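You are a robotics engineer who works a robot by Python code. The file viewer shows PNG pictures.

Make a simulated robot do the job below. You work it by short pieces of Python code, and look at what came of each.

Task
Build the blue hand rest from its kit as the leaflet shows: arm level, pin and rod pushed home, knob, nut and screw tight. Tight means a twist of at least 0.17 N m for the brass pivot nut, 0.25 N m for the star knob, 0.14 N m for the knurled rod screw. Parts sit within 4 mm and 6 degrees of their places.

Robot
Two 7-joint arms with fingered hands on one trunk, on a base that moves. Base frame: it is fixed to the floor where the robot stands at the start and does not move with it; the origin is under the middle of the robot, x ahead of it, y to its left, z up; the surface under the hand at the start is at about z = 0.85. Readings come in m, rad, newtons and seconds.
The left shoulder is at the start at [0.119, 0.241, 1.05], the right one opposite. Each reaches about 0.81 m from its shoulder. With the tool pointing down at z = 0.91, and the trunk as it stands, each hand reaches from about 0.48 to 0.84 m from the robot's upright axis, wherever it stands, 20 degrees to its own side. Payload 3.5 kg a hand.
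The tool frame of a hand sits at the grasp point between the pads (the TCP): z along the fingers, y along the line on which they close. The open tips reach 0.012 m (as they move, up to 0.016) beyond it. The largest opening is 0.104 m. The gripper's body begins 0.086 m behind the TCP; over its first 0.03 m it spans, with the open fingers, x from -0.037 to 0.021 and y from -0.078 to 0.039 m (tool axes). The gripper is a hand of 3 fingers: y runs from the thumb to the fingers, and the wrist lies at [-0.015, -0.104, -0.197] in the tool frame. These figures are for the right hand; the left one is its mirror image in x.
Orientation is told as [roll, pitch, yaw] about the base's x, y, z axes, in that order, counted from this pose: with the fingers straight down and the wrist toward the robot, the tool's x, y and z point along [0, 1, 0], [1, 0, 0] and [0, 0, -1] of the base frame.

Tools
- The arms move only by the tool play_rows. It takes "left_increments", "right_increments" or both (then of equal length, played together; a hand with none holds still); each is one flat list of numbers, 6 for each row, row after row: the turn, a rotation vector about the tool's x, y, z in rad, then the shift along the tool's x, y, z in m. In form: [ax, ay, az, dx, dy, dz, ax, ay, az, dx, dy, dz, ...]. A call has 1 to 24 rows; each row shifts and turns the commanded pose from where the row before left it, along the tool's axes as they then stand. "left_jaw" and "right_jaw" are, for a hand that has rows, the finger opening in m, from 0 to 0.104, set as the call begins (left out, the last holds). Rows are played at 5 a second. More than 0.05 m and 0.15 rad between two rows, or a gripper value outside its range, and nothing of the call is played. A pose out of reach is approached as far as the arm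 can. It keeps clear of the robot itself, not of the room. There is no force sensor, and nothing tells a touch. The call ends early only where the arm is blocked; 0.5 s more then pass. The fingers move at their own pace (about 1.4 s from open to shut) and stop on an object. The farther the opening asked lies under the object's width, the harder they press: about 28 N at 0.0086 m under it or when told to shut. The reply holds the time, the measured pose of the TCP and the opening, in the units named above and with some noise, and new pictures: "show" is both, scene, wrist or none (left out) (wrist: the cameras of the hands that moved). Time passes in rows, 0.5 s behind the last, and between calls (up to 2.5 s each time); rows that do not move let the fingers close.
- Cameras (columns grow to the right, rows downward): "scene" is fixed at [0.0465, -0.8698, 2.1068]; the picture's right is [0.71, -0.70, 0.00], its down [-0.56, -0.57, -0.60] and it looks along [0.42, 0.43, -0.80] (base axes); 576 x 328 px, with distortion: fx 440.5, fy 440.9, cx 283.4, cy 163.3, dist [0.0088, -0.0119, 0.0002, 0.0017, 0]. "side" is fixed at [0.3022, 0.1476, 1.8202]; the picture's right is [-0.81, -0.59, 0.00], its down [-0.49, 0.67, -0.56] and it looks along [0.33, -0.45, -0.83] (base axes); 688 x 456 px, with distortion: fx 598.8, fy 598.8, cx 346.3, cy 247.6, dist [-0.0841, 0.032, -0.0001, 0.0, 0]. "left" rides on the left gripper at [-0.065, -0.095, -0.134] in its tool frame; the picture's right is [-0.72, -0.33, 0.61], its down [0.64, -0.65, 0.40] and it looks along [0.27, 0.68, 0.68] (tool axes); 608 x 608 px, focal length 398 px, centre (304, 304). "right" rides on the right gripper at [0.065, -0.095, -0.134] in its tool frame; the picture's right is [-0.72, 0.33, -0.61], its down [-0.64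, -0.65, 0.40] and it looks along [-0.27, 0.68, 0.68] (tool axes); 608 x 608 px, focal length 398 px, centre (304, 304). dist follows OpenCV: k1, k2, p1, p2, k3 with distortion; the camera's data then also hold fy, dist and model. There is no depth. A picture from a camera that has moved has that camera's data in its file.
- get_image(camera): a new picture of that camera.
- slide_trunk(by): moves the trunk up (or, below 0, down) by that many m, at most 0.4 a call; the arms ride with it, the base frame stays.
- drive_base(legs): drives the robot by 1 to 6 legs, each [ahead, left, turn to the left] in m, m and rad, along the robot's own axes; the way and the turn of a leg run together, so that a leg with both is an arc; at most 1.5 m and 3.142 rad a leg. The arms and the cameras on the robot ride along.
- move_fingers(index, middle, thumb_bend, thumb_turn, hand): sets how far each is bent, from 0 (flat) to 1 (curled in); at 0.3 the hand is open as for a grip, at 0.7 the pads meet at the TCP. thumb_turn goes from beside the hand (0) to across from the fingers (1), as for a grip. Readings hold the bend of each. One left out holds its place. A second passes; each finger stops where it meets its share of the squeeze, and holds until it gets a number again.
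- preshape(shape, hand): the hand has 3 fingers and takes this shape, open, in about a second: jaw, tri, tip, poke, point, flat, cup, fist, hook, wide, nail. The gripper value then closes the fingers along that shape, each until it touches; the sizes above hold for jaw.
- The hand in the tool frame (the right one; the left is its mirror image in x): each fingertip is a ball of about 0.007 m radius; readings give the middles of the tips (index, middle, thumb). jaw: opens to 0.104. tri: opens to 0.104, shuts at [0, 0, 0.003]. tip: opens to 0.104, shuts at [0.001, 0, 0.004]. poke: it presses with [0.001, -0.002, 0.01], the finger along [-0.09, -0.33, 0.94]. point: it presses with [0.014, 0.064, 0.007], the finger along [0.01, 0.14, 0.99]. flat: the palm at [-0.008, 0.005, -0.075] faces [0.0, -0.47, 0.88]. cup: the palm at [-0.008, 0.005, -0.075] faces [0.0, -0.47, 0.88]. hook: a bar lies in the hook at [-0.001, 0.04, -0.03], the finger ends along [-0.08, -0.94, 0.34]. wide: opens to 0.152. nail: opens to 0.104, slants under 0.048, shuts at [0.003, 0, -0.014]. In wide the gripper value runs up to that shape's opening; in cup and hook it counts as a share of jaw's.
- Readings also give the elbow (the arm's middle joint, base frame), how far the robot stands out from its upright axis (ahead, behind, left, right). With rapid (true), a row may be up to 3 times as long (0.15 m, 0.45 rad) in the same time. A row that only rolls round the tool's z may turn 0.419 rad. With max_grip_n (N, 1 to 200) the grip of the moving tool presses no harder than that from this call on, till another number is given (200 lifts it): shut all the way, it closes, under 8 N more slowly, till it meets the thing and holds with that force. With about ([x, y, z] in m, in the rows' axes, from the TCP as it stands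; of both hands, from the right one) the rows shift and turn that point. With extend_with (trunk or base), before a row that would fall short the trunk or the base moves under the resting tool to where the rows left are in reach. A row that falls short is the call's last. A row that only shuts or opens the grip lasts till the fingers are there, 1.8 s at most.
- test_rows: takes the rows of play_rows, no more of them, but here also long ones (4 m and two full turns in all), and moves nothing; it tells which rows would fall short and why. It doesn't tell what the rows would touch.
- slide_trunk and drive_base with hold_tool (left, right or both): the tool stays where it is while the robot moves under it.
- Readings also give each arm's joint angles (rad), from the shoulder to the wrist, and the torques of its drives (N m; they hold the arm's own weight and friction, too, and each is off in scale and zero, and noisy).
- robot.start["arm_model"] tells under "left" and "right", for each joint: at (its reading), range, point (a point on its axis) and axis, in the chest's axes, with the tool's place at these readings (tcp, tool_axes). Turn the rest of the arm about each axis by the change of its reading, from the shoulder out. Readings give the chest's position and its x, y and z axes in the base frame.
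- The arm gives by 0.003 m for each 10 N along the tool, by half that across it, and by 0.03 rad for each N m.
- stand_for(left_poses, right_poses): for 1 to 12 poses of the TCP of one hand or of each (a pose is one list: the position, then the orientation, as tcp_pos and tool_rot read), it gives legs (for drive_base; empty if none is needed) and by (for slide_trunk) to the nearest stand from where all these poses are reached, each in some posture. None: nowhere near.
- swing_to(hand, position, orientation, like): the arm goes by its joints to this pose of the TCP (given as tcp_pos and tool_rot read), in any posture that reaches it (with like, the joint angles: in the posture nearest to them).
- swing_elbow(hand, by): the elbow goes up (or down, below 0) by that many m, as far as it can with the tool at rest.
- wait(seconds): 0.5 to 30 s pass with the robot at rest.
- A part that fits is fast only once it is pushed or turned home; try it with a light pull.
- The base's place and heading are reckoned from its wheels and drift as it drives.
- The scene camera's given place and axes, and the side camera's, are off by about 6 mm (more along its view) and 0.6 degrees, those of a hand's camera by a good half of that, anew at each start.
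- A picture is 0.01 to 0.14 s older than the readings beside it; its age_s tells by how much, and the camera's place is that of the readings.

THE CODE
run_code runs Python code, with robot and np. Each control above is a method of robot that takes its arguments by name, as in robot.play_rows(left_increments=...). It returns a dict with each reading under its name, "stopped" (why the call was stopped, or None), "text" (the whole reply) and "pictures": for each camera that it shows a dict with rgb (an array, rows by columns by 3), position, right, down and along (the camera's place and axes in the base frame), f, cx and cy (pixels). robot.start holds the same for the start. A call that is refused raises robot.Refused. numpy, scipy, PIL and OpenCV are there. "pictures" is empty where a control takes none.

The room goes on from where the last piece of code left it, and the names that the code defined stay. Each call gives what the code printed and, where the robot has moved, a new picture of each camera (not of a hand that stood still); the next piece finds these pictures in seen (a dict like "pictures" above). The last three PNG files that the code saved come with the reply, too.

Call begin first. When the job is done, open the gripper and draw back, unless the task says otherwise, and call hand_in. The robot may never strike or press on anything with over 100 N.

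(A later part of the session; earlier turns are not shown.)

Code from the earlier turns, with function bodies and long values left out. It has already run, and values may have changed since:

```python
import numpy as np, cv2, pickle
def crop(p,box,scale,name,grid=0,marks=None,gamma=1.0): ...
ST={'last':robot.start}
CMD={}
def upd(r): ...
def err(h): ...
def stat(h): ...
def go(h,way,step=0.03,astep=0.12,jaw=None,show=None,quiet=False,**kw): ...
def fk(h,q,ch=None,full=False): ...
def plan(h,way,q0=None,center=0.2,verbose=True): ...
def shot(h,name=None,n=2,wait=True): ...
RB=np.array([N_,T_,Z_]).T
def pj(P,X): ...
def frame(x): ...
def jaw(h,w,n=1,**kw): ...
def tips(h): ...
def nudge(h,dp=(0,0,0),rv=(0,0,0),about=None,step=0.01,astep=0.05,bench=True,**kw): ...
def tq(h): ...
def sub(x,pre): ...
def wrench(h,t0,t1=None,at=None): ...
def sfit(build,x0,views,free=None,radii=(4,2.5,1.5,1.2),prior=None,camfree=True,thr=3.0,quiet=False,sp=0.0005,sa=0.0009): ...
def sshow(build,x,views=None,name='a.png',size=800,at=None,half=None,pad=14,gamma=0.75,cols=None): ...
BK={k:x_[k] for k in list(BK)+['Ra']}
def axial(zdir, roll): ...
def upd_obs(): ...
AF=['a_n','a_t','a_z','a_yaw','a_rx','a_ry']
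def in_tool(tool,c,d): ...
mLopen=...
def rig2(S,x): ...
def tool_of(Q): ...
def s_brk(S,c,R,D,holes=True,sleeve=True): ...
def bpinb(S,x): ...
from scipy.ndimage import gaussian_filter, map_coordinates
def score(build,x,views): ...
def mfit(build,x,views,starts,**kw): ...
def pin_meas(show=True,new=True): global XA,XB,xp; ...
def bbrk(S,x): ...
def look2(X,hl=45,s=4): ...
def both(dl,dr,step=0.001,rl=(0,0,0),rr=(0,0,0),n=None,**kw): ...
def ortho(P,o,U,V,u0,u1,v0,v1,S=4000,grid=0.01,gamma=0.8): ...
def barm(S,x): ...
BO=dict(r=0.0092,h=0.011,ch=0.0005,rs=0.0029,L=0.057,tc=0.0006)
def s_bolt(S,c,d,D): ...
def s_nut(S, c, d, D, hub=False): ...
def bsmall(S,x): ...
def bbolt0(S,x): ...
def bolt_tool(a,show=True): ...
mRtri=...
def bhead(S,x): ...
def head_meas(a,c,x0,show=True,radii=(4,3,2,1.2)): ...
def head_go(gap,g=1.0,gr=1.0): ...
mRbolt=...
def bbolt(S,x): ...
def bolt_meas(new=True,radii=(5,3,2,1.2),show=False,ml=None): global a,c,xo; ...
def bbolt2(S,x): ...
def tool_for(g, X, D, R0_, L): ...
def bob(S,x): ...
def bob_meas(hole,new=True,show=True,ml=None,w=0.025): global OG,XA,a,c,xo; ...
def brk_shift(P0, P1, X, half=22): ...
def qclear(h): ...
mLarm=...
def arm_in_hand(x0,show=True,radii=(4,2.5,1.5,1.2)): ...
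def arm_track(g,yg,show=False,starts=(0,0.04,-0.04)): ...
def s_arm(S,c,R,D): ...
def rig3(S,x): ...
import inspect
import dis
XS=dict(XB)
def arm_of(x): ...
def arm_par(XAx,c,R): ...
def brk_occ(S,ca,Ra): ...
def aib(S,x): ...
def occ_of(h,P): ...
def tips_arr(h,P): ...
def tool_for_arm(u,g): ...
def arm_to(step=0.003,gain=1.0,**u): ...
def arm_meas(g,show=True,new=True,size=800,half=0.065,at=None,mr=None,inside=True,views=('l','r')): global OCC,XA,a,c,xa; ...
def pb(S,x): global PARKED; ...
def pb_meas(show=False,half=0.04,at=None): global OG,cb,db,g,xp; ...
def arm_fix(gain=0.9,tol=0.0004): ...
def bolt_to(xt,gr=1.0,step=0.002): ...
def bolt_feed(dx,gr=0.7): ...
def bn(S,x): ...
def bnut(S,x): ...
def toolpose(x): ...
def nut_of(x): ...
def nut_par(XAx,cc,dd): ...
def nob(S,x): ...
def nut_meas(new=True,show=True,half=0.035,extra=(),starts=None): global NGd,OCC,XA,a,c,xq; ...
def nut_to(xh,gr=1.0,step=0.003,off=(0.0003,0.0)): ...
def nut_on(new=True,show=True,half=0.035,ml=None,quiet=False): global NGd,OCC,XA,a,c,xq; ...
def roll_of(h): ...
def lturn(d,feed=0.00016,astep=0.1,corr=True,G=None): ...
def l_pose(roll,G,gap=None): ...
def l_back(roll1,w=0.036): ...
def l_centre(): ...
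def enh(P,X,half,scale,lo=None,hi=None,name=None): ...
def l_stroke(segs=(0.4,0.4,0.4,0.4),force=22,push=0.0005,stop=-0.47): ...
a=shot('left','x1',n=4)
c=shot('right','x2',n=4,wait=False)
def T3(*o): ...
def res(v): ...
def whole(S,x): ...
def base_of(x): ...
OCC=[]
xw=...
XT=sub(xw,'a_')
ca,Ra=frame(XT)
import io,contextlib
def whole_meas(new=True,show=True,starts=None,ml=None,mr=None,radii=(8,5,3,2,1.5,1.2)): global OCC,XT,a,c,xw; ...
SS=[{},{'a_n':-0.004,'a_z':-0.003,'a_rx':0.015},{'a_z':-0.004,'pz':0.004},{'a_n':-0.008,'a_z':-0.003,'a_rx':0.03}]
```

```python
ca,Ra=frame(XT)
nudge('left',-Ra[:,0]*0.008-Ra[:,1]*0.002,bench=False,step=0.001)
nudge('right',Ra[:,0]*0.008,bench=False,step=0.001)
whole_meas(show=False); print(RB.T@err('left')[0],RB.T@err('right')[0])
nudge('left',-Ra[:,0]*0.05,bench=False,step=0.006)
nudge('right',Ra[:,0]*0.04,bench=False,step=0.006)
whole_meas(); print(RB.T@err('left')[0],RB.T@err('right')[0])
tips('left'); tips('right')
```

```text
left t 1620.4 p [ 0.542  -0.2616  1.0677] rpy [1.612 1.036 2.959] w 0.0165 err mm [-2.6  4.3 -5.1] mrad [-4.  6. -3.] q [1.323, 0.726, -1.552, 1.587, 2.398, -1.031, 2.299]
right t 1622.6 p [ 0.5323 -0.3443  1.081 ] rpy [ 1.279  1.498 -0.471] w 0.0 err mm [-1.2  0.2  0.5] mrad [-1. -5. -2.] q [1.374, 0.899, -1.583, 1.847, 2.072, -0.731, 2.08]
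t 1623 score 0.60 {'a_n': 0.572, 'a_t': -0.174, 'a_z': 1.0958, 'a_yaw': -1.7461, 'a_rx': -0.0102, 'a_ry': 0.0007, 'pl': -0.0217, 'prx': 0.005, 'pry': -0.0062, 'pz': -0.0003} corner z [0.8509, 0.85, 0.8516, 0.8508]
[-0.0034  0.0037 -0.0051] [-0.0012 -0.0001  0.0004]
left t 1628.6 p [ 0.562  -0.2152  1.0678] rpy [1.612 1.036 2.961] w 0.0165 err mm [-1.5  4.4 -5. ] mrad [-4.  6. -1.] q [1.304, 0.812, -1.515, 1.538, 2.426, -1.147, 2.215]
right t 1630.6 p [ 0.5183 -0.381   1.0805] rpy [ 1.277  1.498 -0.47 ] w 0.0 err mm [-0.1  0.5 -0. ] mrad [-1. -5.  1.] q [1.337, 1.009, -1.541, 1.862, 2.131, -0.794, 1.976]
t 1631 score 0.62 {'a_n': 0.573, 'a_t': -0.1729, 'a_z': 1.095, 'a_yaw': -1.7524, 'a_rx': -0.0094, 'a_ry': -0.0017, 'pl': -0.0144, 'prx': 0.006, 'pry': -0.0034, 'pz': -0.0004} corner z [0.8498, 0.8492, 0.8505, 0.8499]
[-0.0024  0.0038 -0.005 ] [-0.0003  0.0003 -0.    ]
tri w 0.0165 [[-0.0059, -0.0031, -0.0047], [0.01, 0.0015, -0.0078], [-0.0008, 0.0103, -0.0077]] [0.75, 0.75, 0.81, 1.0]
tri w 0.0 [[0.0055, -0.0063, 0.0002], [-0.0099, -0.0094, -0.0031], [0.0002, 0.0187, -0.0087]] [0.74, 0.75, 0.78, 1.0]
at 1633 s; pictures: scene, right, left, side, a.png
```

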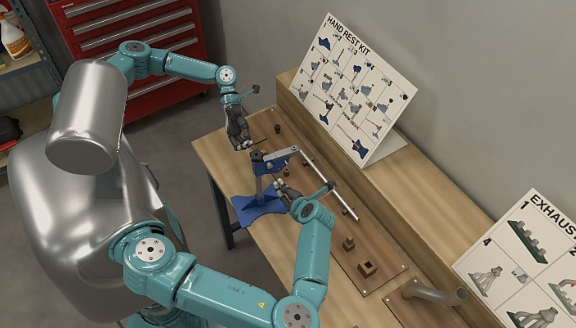

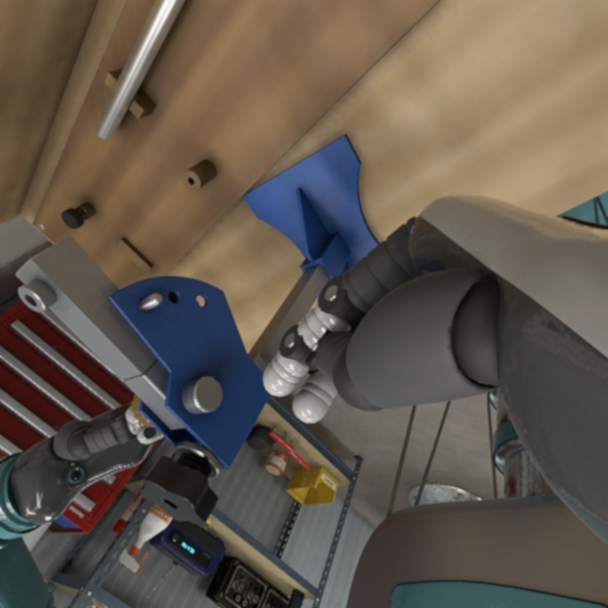

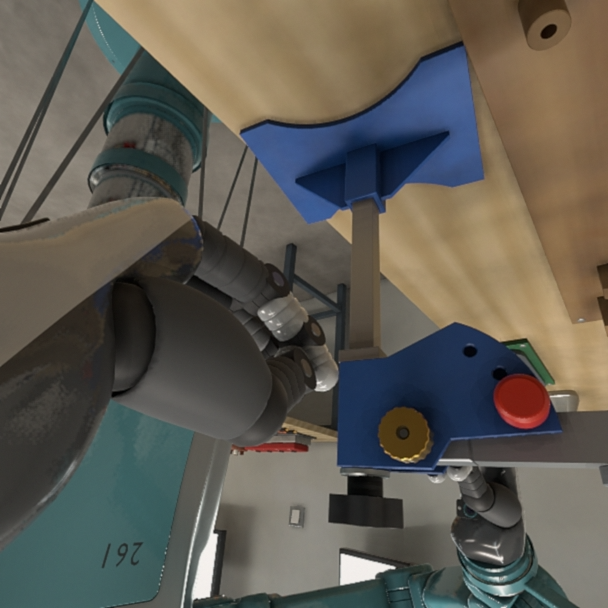

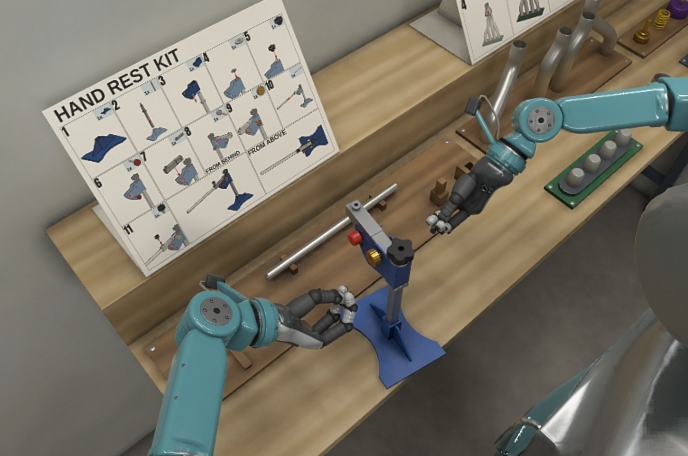

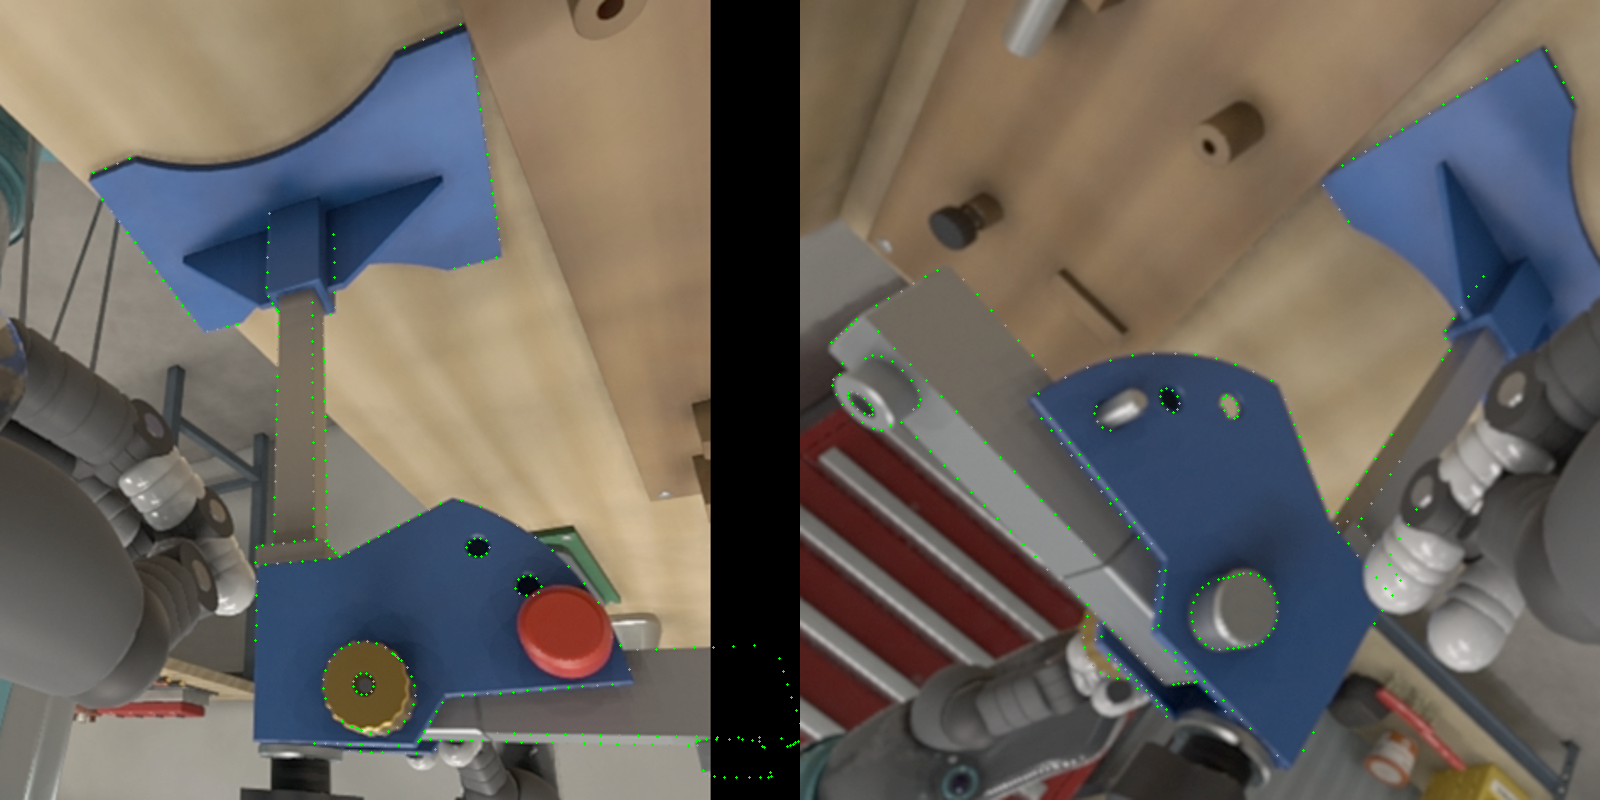

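```python
for h in ('left','right'):
    upd(robot.move_fingers(thumb_bend=0.92,hand=h)); tips(h)
    upd(robot.move_fingers(index=0.45,middle=0.45,hand=h)); tips(h)
    upd(robot.move_fingers(thumb_bend=0.45,hand=h)); tips(h)
print(ST['last']['text'][-900:])
```

```text
fingers w 0.0053 [[-0.011, 0.0219, 0.0037], [0.0091, 0.024, 0.0028], [-0.0042, 0.0252, -0.0166]] [0.59, 0.58, 0.88, 1.0]
fingers w 0.0111 [[-0.0056, 0.0396, 0.0037], [0.0104, 0.0403, 0.0048], [-0.0022, 0.0257, -0.0177]] [0.45, 0.45, 1.0, 0.87]
fingers w 0.0539 [[-0.0056, 0.0396, 0.0037], [0.0104, 0.0403, 0.0048], [0.0009, -0.0294, 0.0037]] [0.45, 0.45, 0.58, 1.0]
fingers w 0.0157 [[0.0055, -0.0063, 0.0002], [-0.0104, -0.0078, -0.0038], [0.0014, 0.0204, -0.0129]] [0.74, 0.75, 0.84, 1.0]
fingers w 0.0148 [[0.0057, 0.0002, -0.0013], [-0.0098, -0.0011, -0.0034], [0.0021, 0.0266, -0.0155]] [0.73, 0.74, 0.91, 1.0]
fingers w 0.0002 [[0.005, 0.0101, 0.0017], [-0.0107, 0.0378, 0.0036], [-0.0022, -0.003, -0.0021]] [0.7, 0.46, 0.66, 1.0]
 0.0048], [0.002, -0.0401, 0.0026]]
left_joint angles: [1.304, 0.812, -1.517, 1.536, 2.426, -1.147, 2.215]
left_joint torques: [11.53, 1.38, 6.07, 1.06, 0.7, 0.01, -0.17]
left_elbow: [0.4603, 0.1784, 1.2196]
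right_tcp_pos: [0.5183, -0.381, 1.0805]
right_tool_rot: [1.277, 1.497, -0.47]
right_width: 0.0002
right_shape: fingers
right_bend: [0.7, 0.46, 0.66, 1.0]
right_fingertips: [[0.005, 0.0101, 0.0017], [-0.0107, 0.0378, 0.0036], [-0.0022, -0.003, -0.0021]]
right_joint angles: [1.337, 1.009, -1.541, 1.862, 2.131, -0.794, 1.976]
right_joint torques: [11.53, 1.19, 6.95, 0.75, 0.35, 0.24, -0.08]
right_elbow: [0.228, -0.7098, 1.2401]
trunk travel left (down, up): [-0.39, 0.364]
robot x, y, heading: [0.1151, -0.1957, -0.214]
stands out: [0.572, 0.24, 0.506, 0.546]
chest position: [0.1398, -0.2014, 1.2956]
chest axes: [[0.974, -0.2163, -0.0668], [0.2168, 0.9762, 0.0], [0.0652, -0.0145, 0.9978]]
at 1642 s; pictures: scene, left, side
```

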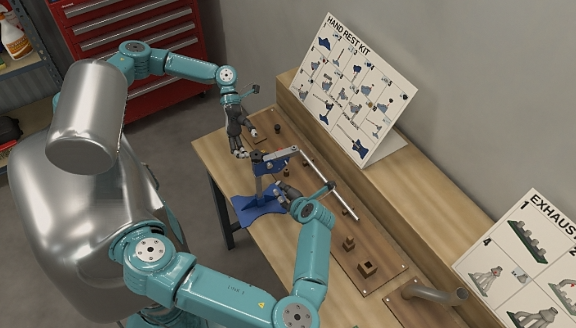

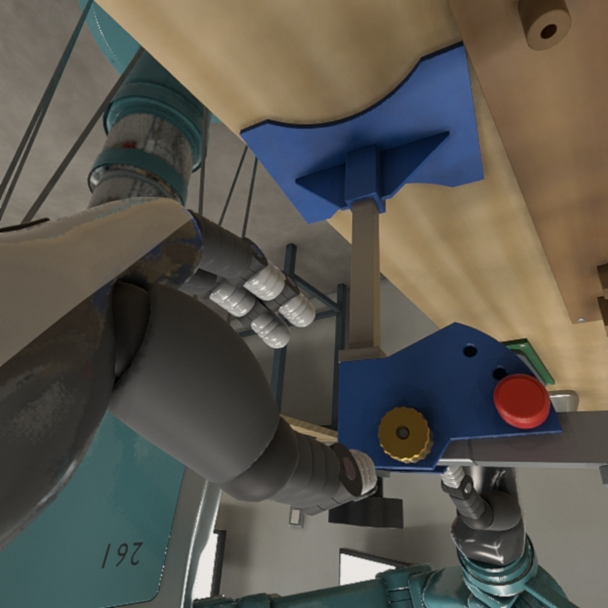

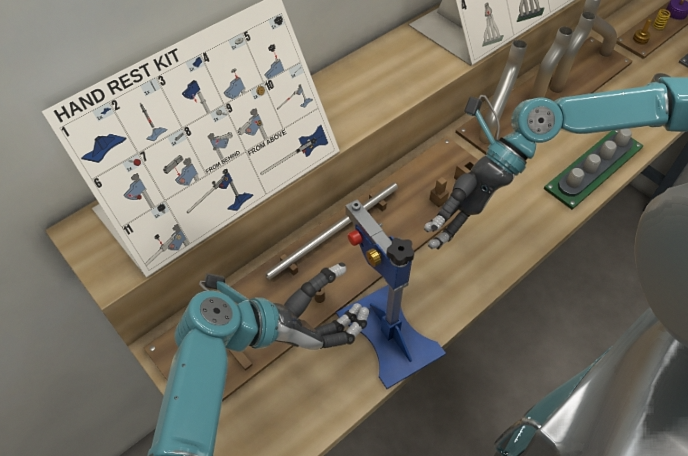

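```python
upd(robot.move_fingers(index=0.4,middle=0.4,thumb_bend=0.4,hand='right')); upd(robot.wait(seconds=1)); tips('right')
for h in ('left','right'):
    upd(robot.preshape(shape='tri',hand=h)); tips(h)
for h in ('left','right'):
    CMD[h]=shot(h)['tool']
    jaw(h,0.04,5); tips(h); stat(h)
whole_meas()
```

```text
fingers w 0.0774 [[0.0067, 0.0459, 0.0046], [-0.0109, 0.0464, 0.0045], [-0.008, -0.0462, 0.0024]] [0.4, 0.4, 0.41, 1.0]
tri w 0.102 [[-0.0089, 0.0578, 0.0029], [0.0078, 0.0596, 0.0044], [0.0, -0.0598, 0.0019]] [0.3, 0.3, 0.32, 0.97]
tri w 0.1008 [[0.0079, 0.0569, 0.0029], [-0.0089, 0.0597, 0.0038], [-0.0006, -0.0597, 0.0012]] [0.31, 0.3, 0.15, 0.97]
tri w 0.0396 [[-0.0076, 0.0268, 0.0038], [0.0088, 0.0268, 0.0042], [0.0003, -0.0285, 0.0028]] [0.55, 0.55, 0.55, 1.0]
left t 1648.4 p [ 0.562  -0.2154  1.0678] rpy [1.612 1.036 2.961] w 0.0396 err mm [-0.8  0.7  0. ] mrad [0. 1. 1.] q [1.304, 0.812, -1.517, 1.536, 2.426, -1.147, 2.215]
tri w 0.0388 [[0.0078, 0.0264, 0.0043], [-0.0091, 0.0271, 0.0032], [-0.0002, -0.0275, 0.0041]] [0.54, 0.55, 0.55, 1.0]
right t 1651.3 p [ 0.5183 -0.381   1.0805] rpy [ 1.277  1.498 -0.471] w 0.0388 err mm [-0.3  0.2 -0.3] mrad [ 1. -0. -2.] q [1.337, 1.009, -1.541, 1.862, 2.131, -0.794, 1.976]
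t 1652 score 0.66 {'a_n': 0.5731, 'a_t': -0.1729, 'a_z': 1.0951, 'a_yaw': -1.7558, 'a_rx': -0.0092, 'a_ry': -0.0021, 'pl': -0.0111, 'prx': 0.0054, 'pry': -0.0037, 'pz': -0.0004} corner z [0.8499, 0.8493, 0.8507, 0.85]
at 1652 s; pictures: scene, right, left, side, a.png
```

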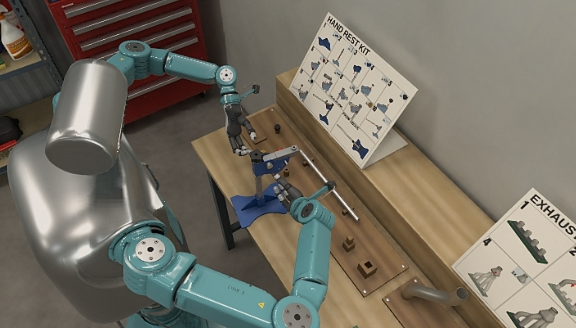

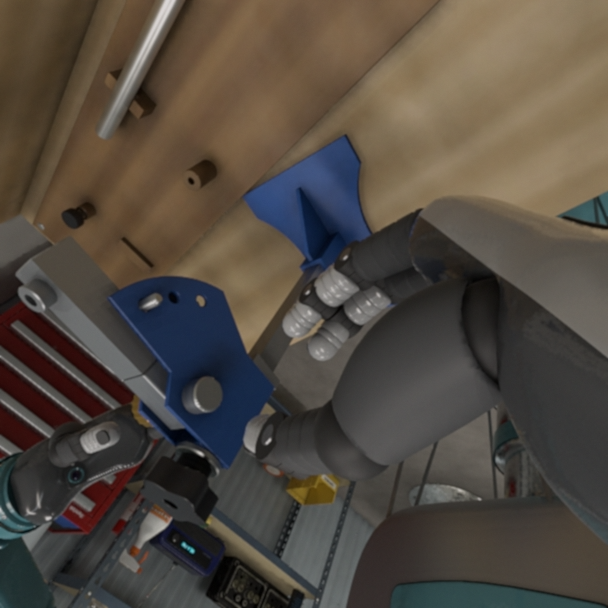

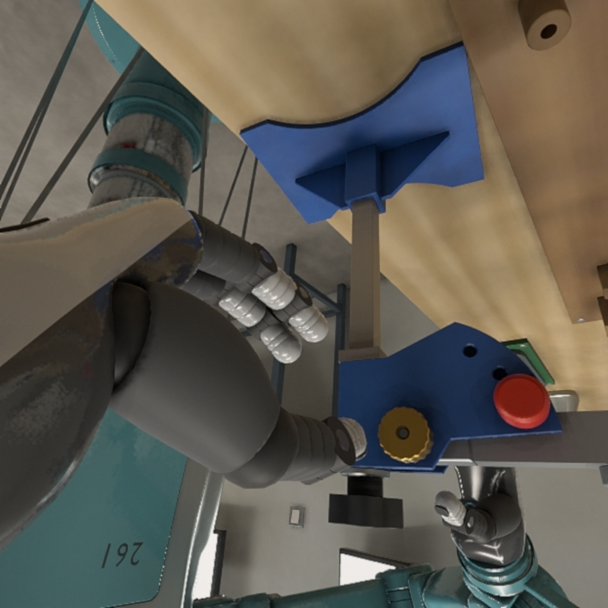

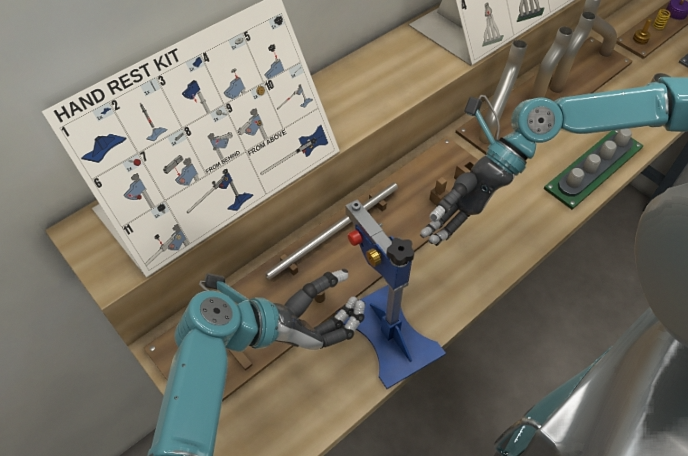

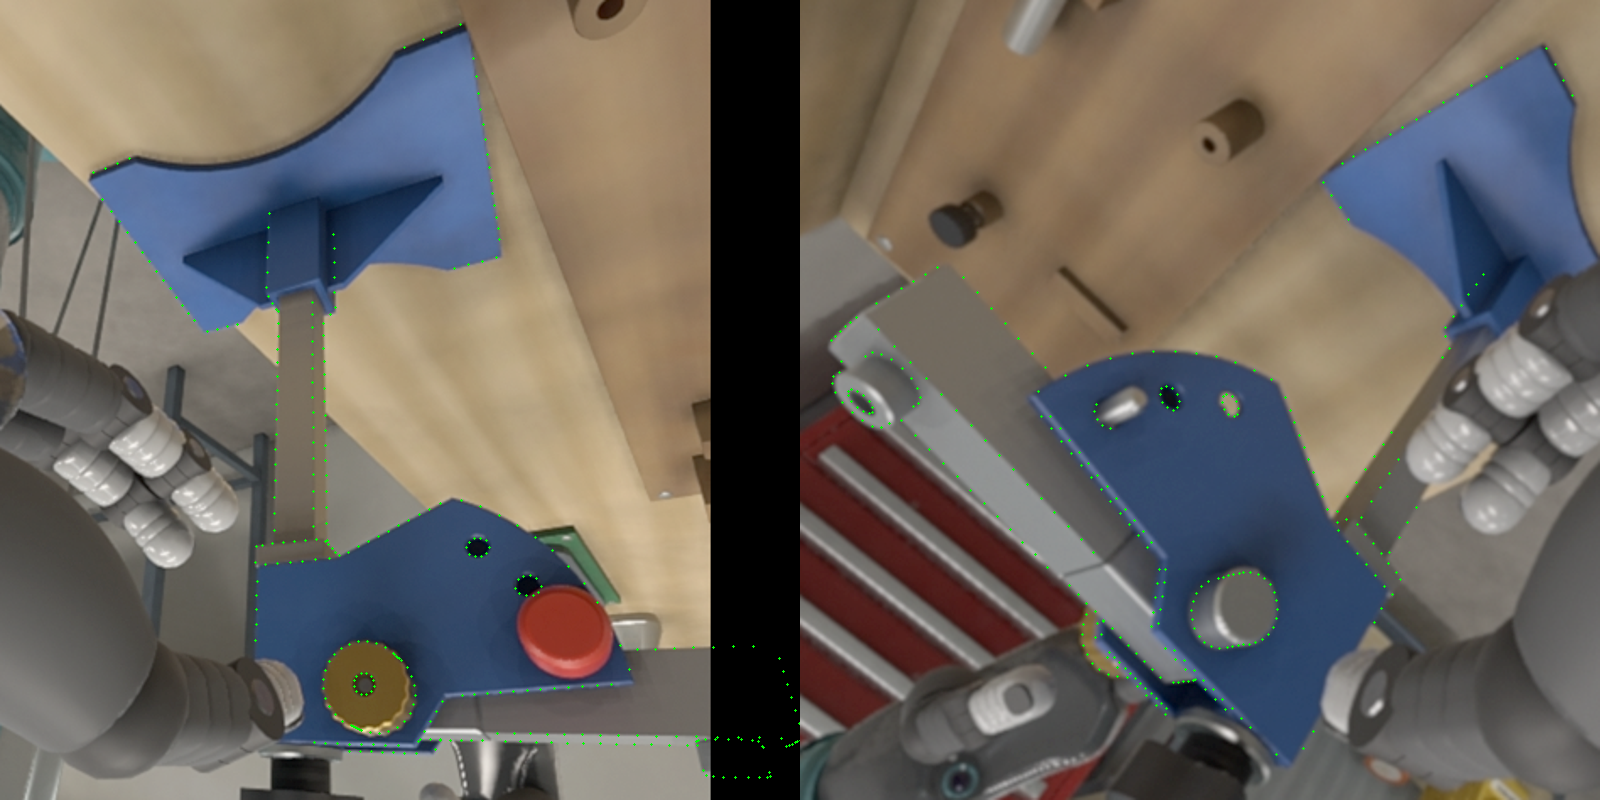

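```python
XA=dict(XT); XA0=dict(XT)
XS.update(n=XT['n']-0.002,t=XT['t'],yaw=XT['yaw']-0.011,pl=0.011); upd_obs()
ca,Ra=frame(XA)
NH=0.0158
def nutc(): 
    ca,Ra=frame(XA); return ca+Ra@np.array([-BK['w']-NH,BK['yp']+0.0002,BK['zp']]),Ra[:,0]
def headc():
    ca,Ra=frame(XA); return ca+Ra@np.array([BK['w']+BO['h'],BK['yp']+0.0002,BK['zp']]),-Ra[:,0]
GN=np.array([0.0003,0.0010,-0.0020]); HG=np.array([-0.0003,0.0013,0.0002])
def lp(roll,back=0):
    cn,dn=nutc(); R=axial(dn,roll); return cn-R@GN-dn*back,R
def rp(roll,back=0):
    ch,dh=headc(); R=axial(dh,roll); return ch-R@HG-dh*back,R
plan('left',[lp(2.1,0.03)]+[lp(r) for r in (2.1,1.8,1.5,1.2,0.9)]);
plan('right',[rp(1.5,0.03)]+[rp(r) for r in (1.5,1.2,1.5,1.8)]);
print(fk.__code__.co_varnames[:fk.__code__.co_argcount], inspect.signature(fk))
dis.dis(wrench)
```

```text
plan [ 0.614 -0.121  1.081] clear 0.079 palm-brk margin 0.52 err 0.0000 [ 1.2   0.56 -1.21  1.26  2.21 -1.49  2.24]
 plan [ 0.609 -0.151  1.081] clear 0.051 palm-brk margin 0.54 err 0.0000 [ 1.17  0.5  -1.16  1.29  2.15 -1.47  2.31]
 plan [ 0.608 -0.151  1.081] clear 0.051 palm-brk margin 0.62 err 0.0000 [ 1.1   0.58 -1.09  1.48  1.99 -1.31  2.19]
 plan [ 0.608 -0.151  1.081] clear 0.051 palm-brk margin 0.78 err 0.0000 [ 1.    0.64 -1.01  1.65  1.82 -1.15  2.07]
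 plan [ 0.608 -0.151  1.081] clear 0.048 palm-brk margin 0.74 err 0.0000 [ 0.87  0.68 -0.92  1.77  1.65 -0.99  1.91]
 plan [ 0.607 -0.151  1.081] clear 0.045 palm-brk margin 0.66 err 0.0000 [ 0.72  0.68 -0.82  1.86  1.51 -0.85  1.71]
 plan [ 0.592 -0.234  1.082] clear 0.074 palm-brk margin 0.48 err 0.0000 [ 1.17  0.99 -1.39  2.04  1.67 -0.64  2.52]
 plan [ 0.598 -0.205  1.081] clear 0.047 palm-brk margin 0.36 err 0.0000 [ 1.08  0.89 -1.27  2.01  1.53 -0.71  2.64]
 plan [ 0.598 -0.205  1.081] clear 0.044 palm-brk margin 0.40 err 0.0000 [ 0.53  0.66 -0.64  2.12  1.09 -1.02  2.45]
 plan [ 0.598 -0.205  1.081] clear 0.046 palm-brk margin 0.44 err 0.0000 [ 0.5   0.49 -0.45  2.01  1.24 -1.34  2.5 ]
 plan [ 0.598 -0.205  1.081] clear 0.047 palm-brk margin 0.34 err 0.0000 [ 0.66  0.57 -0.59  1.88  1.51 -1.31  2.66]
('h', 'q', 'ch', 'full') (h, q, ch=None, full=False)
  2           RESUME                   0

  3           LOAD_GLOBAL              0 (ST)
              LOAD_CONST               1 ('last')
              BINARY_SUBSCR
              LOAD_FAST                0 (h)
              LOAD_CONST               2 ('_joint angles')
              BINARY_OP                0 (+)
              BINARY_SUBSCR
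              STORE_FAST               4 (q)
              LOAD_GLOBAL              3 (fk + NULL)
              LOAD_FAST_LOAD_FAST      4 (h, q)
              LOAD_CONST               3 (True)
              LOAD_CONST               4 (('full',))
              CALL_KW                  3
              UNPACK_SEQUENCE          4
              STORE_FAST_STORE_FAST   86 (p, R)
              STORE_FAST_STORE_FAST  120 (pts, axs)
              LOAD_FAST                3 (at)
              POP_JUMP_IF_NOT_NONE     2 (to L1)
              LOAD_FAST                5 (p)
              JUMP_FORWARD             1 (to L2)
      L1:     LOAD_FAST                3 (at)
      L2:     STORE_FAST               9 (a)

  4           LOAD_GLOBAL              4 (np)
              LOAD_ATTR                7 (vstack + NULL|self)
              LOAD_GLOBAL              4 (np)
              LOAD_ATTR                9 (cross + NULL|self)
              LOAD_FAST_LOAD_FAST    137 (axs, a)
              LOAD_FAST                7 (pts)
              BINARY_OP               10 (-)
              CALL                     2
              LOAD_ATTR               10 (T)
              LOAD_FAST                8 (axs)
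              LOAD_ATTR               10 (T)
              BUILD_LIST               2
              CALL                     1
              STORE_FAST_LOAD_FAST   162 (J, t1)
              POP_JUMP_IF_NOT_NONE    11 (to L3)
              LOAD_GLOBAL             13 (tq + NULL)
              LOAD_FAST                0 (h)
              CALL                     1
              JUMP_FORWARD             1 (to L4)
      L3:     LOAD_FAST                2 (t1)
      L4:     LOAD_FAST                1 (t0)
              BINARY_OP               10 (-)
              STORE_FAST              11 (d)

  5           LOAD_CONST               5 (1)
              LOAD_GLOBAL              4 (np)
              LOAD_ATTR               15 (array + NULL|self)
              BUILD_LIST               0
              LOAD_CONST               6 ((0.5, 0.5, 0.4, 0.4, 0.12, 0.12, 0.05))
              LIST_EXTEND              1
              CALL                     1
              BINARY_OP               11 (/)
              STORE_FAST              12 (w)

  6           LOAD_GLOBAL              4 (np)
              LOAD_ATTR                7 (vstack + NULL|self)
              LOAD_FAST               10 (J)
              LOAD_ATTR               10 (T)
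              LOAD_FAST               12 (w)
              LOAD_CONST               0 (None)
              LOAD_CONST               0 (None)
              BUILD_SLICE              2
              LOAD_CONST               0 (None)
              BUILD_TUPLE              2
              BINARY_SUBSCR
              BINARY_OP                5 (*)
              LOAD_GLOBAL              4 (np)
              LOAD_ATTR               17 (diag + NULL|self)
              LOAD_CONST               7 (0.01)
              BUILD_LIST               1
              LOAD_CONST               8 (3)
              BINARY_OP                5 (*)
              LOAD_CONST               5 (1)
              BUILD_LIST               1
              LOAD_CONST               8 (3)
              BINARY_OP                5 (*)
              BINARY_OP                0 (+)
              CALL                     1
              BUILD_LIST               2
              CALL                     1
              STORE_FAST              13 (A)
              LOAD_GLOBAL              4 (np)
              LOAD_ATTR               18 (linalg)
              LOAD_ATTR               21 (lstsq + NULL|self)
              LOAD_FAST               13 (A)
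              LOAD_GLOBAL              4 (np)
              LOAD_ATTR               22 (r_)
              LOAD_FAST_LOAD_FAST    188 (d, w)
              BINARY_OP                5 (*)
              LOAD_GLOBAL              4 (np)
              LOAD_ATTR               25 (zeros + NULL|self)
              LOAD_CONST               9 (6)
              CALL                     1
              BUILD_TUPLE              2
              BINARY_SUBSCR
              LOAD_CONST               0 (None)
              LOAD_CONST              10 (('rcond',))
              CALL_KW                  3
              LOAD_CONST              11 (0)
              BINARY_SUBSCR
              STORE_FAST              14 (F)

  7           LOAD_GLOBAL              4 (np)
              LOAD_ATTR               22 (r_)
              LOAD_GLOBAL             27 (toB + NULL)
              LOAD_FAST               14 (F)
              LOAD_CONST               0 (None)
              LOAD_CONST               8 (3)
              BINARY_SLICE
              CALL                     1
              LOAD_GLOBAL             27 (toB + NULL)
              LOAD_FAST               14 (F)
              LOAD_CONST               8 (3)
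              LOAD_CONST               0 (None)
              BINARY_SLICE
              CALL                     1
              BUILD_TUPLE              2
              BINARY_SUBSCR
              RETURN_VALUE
at 1652 s; pictures: none, as the robot has not moved
```

```python
go('left',[lp(2.1,0.035),lp(2.1,0.018)],step=0.01,astep=0.08,jaw=0.036)
go('right',[rp(1.5,0.035),rp(1.5,0.016)],step=0.01,astep=0.08,jaw=0.028)
whole_meas(radii=(4,2.5,1.5,1.2)); XA=dict(XT)
def intools():
    l=in_tool(a['tool'],*nutc()); r=in_tool(c['tool'],*headc())
    l2=in_tool(tool_of(sfit.views[0]),*nutc()); r2=in_tool(tool_of(sfit.views[1]),*headc())
    print('nut in L',(l[0]*1000).round(1),(l2[0]*1000).round(1),l[1].round(3),'head in R',(r[0]*1000).round(1),(r2[0]*1000).round(1),r[1].round(3))
    return 0.5*(l[0]+l2[0]),0.5*(r[0]+r2[0])
intools()
def flutes(P,r=0.0119,x=None):
    cn,dn=nutc(); ca,Ra=frame(XA)
    th=np.linspace(0,2*np.pi,360,endpoint=False)
    X=cn[None]+r*(np.cos(th)[:,None]*Ra[:,1]+np.sin(th)[:,None]*Ra[:,2])
    uv=np.array([pj(P,p) for p in X]); im=np.asarray(P['rgb'],float)
    g_=map_coordinates(im[...,0]-im[...,2],[uv[:,1],uv[:,0]],order=1)
    return th,g_,uv
th,g_,uv=flutes(sfit.views[0])
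F=np.abs(np.fft.rfft(g_-g_.mean())); print(np.argsort(-F[8:40])[:5]+8,F[8:40].round(0))
```

```text
left t 1653.4 p [ 0.5693 -0.2601  1.0819] rpy [1.578 1.041 2.747] w 0.0364 err mm [-0.6 -0.6  1.2] mrad [-1.  1. -3.] q [1.367, 0.574, -1.506, 1.272, 2.421, -1.358, 2.159]
right t 1654.9 p [ 0.5341 -0.3407  1.0808] rpy [ 1.607  1.499 -0.369] w 0.0269 err mm [-0.8  0.6 -0.7] mrad [ 4. -3. -7.] q [1.452, 0.955, -1.726, 2.03, 1.738, -0.461, 2.552]
t 1655 score 0.66 {'a_n': 0.5726, 'a_t': -0.173, 'a_z': 1.0954, 'a_yaw': -1.7473, 'a_rx': -0.0094, 'a_ry': -0.0033, 'pl': -0.023, 'prx': 0.0083, 'pry': 0.0068, 'pz': -0.0001} corner z [0.8509, 0.8507, 0.8505, 0.8503]
nut in L [ 0.2  2.1 15.8] [ 0.7  1.7 16.2] [-0.009 -0.004  1.   ] head in R [-0.6  0.6 16.7] [-0.6  0.5 17.2] [-0.014  0.004  1.   ]
[17 18 11 12 13] [ 251.   64.   94.  345.  288.  257.   97.  179.  132. 1106.  606.  156.  201.  198.   91.  116.   91.   38.   26.   41.   41.   51.   61.   33.   50.   10.
    8.   26.   28.   17.   17.    9.]
at 1655 s; pictures: scene, right, left, side, a.png
```

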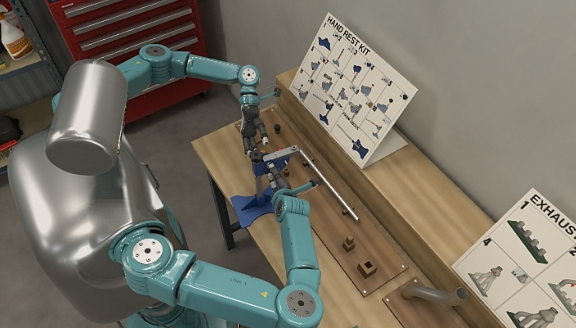

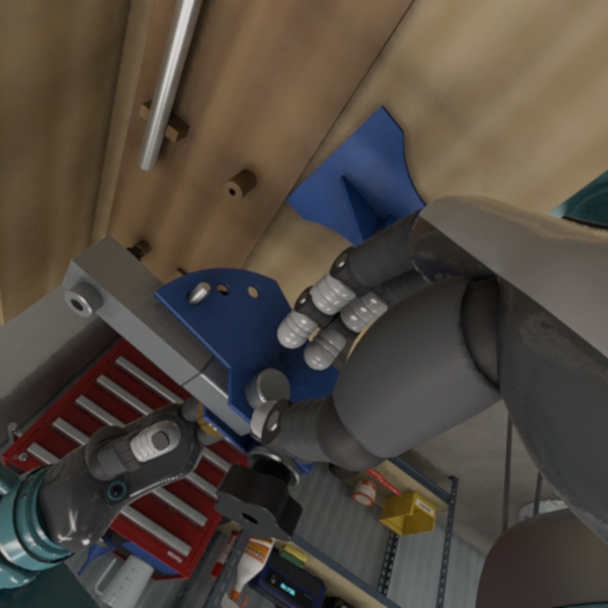

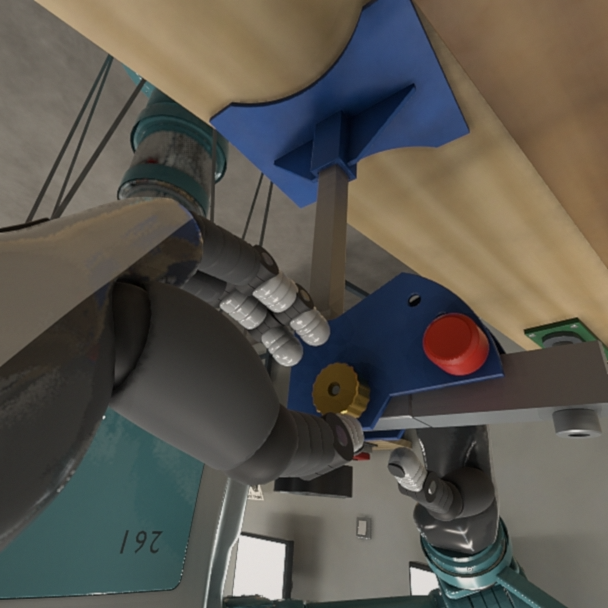

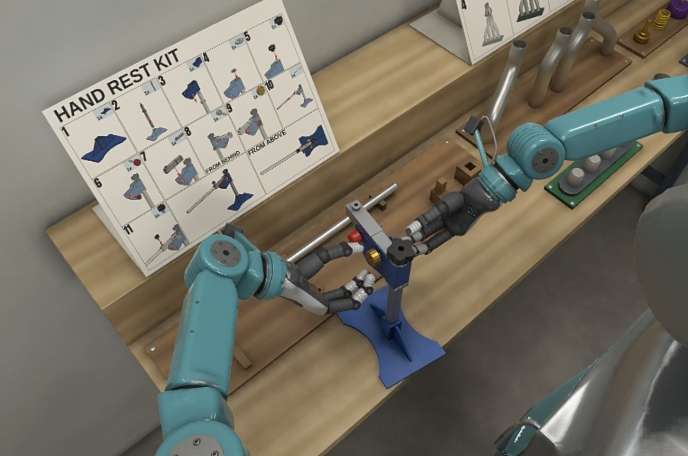

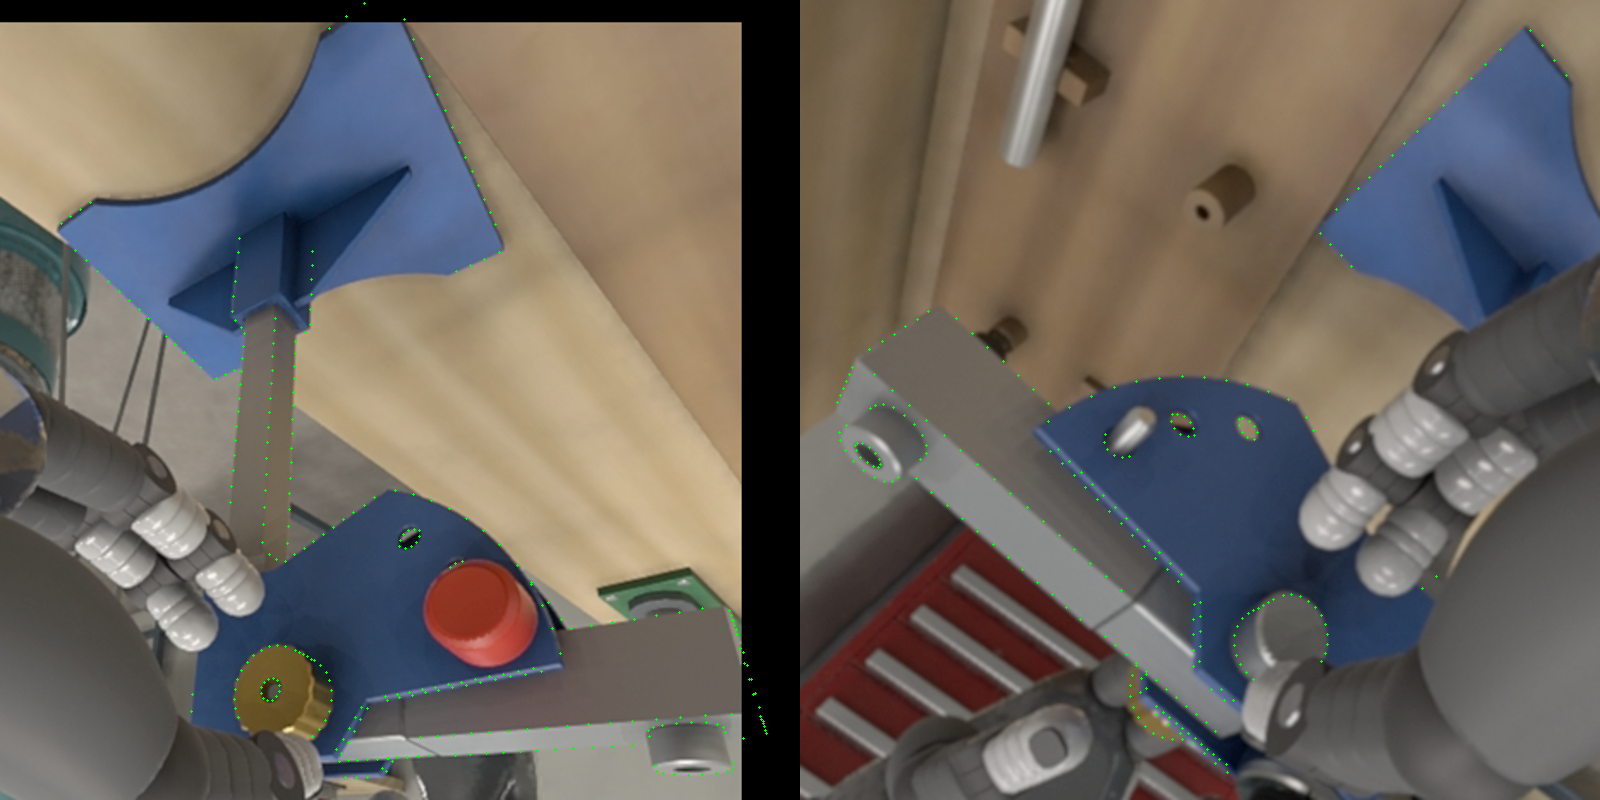

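```python
def centre(h,tgt,n=3,tol=0.0007):
    for i in range(n):
        P=shot(h,n=1); cc,dd=(nutc() if h=='left' else headc())
        e=P['tool'][1]@(in_tool(P['tool'],cc,dd)[0]-tgt)
        if np.abs(e).max()<tol: break
        nudge(h,e*(0.9 if np.linalg.norm(e)<0.005 else 0.8),bench=False,step=0.003,quiet=True)
    return e
print(centre('left',GN,4),centre('right',HG+np.array([0,0,0.0005]),4))
whole_meas(radii=(4,2.5,1.5,1.2),show=False); XA=dict(XT); intools()
def tq2(n=3):
    L=[];Rr=[];TL=[];TR=[]
    for j in range(n):
        upd(robot.wait(seconds=0.5)); L.append(tq('left')); Rr.append(tq('right')); TL.append(ST['last']['left_fingertips']); TR.append(ST['last']['right_fingertips'])
    return np.mean(L,0),np.mean(Rr,0),np.mean(TL,0),np.mean(TR,0)
def lrot(d):
    cn,dn=nutc(); p,R=CMD['left']
    nudge('left',rv=R[:,2]*d,about=p+R@GN,bench=False,astep=0.05,quiet=True)
lrot(-0.1); lrot(0.1)
BL=[]
for i in range(10):
    if i: lrot(0.1)
    L,Rr,_,_=tq2(3); BL.append((roll_of('left'),L,Rr,err('left')[0],np.array(ST['last']['left_joint angles'])))
    print('%.2f'%BL[-1][0],L.round(2),(RB.T@BL[-1][3]*1000).round(1),BL[-1][4].round(2))
BR_=np.mean([b[2] for b in BL],0); print(BR_)
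```

```text
[-0.0002  0.0001  0.0013] [ 0.0003 -0.0002 -0.0001]
t 1665 score 0.64 {'a_n': 0.5728, 'a_t': -0.1729, 'a_z': 1.0954, 'a_yaw': -1.7481, 'a_rx': -0.0093, 'a_ry': -0.0026, 'pl': -0.0246, 'prx': 0.0076, 'pry': 0.0059, 'pz': -0.0003} corner z [0.8507, 0.8504, 0.8503, 0.8501]
nut in L [ 0.7  0.9 -2.5] [ 0.7  0.9 -1.9] [-0.007 -0.004  1.   ] head in R [0.2 1.5 0.7] [0.1 0.8 1.5] [-0.014  0.003  1.   ]
2.09 [13.31  0.38  5.85  1.06  0.68  0.02 -0.15] [-1.5  0.7 -0. ] [ 1.38  0.55 -1.52  1.3   2.42 -1.31  2.18]
1.99 [13.36 -0.27  5.96  0.94  0.68  0.04 -0.17] [-1.5  0.3 -0.5] [ 1.37  0.58 -1.51  1.35  2.38 -1.25  2.14]
1.90 [12.84  0.37  6.04  1.1   0.62  0.08 -0.16] [0.5 0.5 0.3] [ 1.36  0.61 -1.5   1.42  2.33 -1.18  2.1 ]
1.80 [12.69  0.3   6.21  0.97  0.57  0.13 -0.18] [-1.7  0.2  0.9] [ 1.37  0.65 -1.52  1.49  2.29 -1.09  2.06]
1.70 [12.41  0.34  6.2   1.02  0.52  0.2  -0.19] [-1.2  1.5 -0.1] [ 1.35  0.68 -1.51  1.54  2.25 -1.03  2.01]
1.60 [12.29  0.46  6.16  1.16  0.5   0.28 -0.17] [-1.3  1.4 -0.5] [ 1.34  0.7  -1.5   1.6   2.19 -0.96  1.97]
1.50 [11.75  0.73  6.37  1.18  0.44  0.34 -0.18] [-1.1  1.4 -0.3] [ 1.32  0.73 -1.49  1.65  2.14 -0.88  1.93]
1.40 [11.72  0.43  6.28  1.38  0.4   0.4  -0.19] [-1.2  0.9 -0.3] [ 1.3   0.75 -1.48  1.69  2.08 -0.82  1.9 ]
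1.30 [11.52  0.84  6.23  1.4   0.32  0.43 -0.18] [-0.9  0.9 -0.1] [ 1.28  0.78 -1.47  1.73  2.04 -0.75  1.84]
1.21 [11.27  0.96  6.26  1.54  0.32  0.49 -0.19] [-1.2  1.2 -0.3] [ 1.25  0.8  -1.46  1.77  1.98 -0.67  1.8 ]
[11.624   0.409   6.8467  1.0307  0.026   0.5773 -0.0657]
at 1688 s; pictures: scene, right, left, side
```

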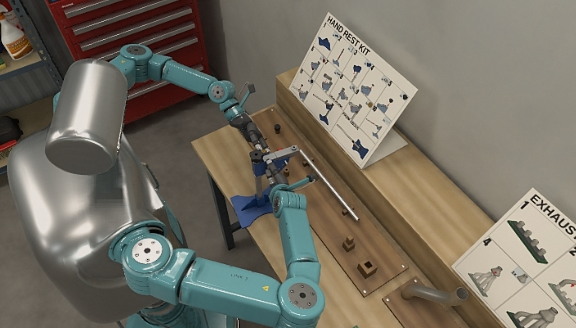

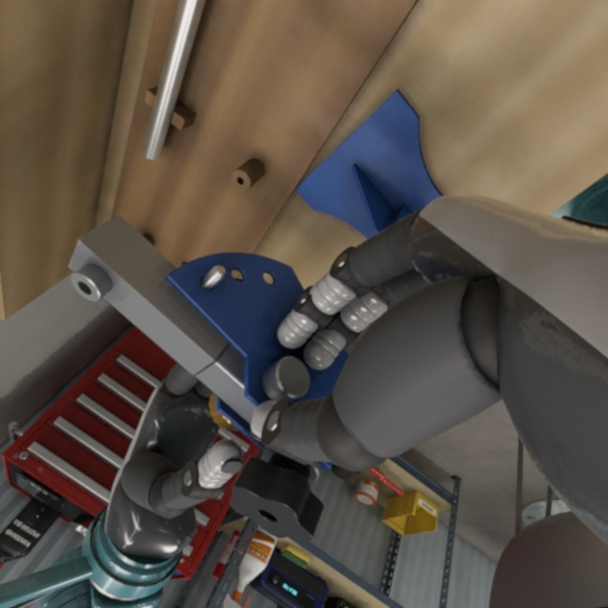

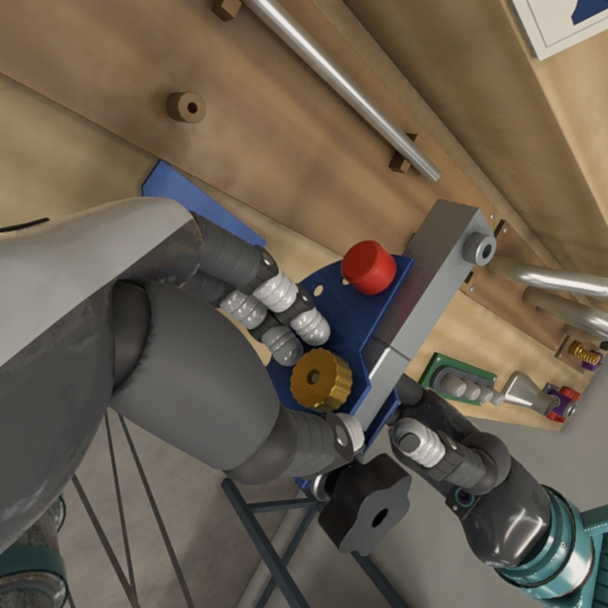

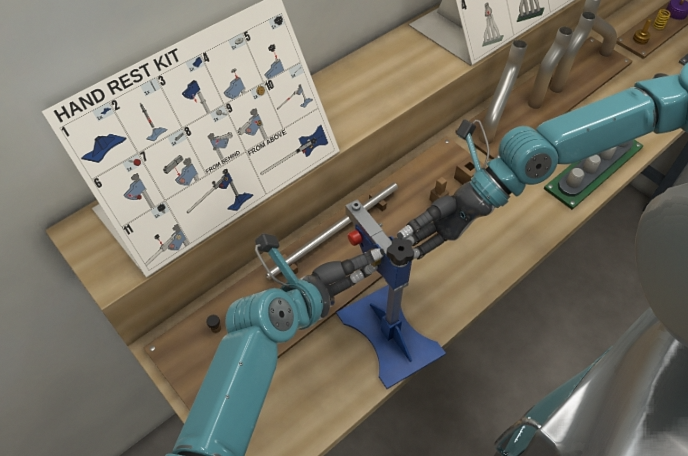

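```python
def base_at(roll):
    rs=np.array([b[0] for b in BL])[::-1]; T=np.array([b[1] for b in BL])[::-1]
    return np.array([np.polyval(np.polyfit(rs,T[:,j],2),roll) for j in range(7)])
def flute_phase(P,N=18):
    th,g_,uv=flutes(P)
    m=mLarm[np.clip(uv[:,1].astype(int),0,607),np.clip(uv[:,0].astype(int),0,607)]>0
    from scipy.ndimage import uniform_filter1d
    hp=g_-uniform_filter1d(g_,20,mode='wrap'); hp=np.clip(hp,-15,15)
    z=(hp*m*np.exp(-1j*N*th)).sum(); return -np.angle(z)/N,abs(z)/max(m.sum(),1)
def twist_read(n=3,pic=True):
    global XA
    L,Rr,TL,TR=tq2(n); cn,dn=nutc(); ch,dh=headc()
    wl=wrench('left',base_at(roll_of('left')),L,at=cn+dn*0.006); wr=wrench('right',BR_,Rr,at=ch+dh*0.005)
    Tl=wl[3:]@(RB.T@dn); Tr=wr[3:]@(RB.T@dh)
    s_='roll %.2f twist L %.3f R %.3f'%(roll_of('left'),Tl,Tr)+' FL %s FR %s'%(wl[:3].round(1),wr[:3].round(1))+' Lx %s w %.4f Rx %s w %.4f'%((TL[:,0]*1000).round(1),ST['last']['left_width'],(TR[:,0]*1000).round(1),ST['last']['right_width'])
    if pic:
        with contextlib.redirect_stdout(io.StringIO()):
            whole_meas(radii=(4,2.5,1.5,1.2),show=False,ml=mLarm,mr=mRbolt)
        XA=dict(XT); ph,amp=flute_phase(sfit.views[0]); PH.append(sfit.views[0])
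        s_+=' brk %.1f %.1f %.1f ph %.3f(%.1f)'%((XT['n']-XA0['n'])*1000,(XT['t']-XA0['t'])*1000,(XT['z']-XA0['z'])*1000,ph,amp)
    print(s_)
    bad=abs(TL[2,0])>0.0045 or abs(TR[2,0])>0.004 or ST['last']['left_width']<0.012 or ST['last']['right_width']<0.005 or np.linalg.norm(wl[:3])>7 or abs(XT['n']-XA0['n'])>0.003 or abs(XT['t']-XA0['t'])>0.003
    return Tl,Tr,bad
PH=[]
lrot(-1.0); lrot(0.1)
centre('left',GN,2)
XA0=dict(XT)
twist_read()
jaw('right',0.02,1); jaw('right',0.003,4,max_grip_n=15)
jaw('left',0.026,1); jaw('left',0.010,4,max_grip_n=17)
Tl,Tr,bad=twist_read()
for i in range(3):
    if bad or Tl>0.3: break
    lrot(0.1); Tl,Tr,bad=twist_read()
print(np.round(ST['last']['left_joint angles'],2))
```

```text
roll 2.09 twist L 0.042 R 0.010 FL [-0.3  0.  -0.3] FR [ 0.2  0.3 -0.5] Lx [-7.9  9.1  0.4] w 0.0364 Rx [ 8.  -9.5  0.7] w 0.0269 brk -0.6 -0.2 0.1 ph -0.113(1.4)
roll 2.09 twist L -0.087 R 0.121 FL [-1.   0.9 -1.9] FR [ 1.7  0.2 -2.1] Lx [-8.9  8.4  0.1] w 0.0153 Rx [ 9.  -8.7 -0.8] w 0.0110 brk -0.2 -0.3 0.2 ph -0.096(1.1)
roll 1.99 twist L -0.050 R 0.032 FL [ 1.1  0.5 -1.5] FR [ 0.  -0.1 -1.5] Lx [-9.1  8.3 -1.1] w 0.0158 Rx [ 8.5 -8.9 -0.8] w 0.0110 brk -0.2 -0.0 0.0 ph -0.087(1.1)
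roll 1.90 twist L 0.001 R -0.007 FL [ 2.   0.7 -3.1] FR [-0.6 -0.3 -1.2] Lx [-9.1  9.5 -1.5] w 0.0157 Rx [ 8.5 -8.9 -0.8] w 0.0110 brk 0.0 0.6 -0.3 ph -0.105(0.4)
roll 1.80 twist L 0.250 R -0.046 FL [ 0.7  1.4 -0.6] FR [-0.8 -0.4 -2.3] Lx [-9.1  8.7  0.1] w 0.0157 Rx [ 9.3 -9.2 -0.8] w 0.0095 brk -0.2 0.6 -0.2 ph -0.089(0.7)
[ 1.37  0.64 -1.52  1.48  2.3  -1.11  2.05]
at 1713 s; pictures: scene, right, left, side
```

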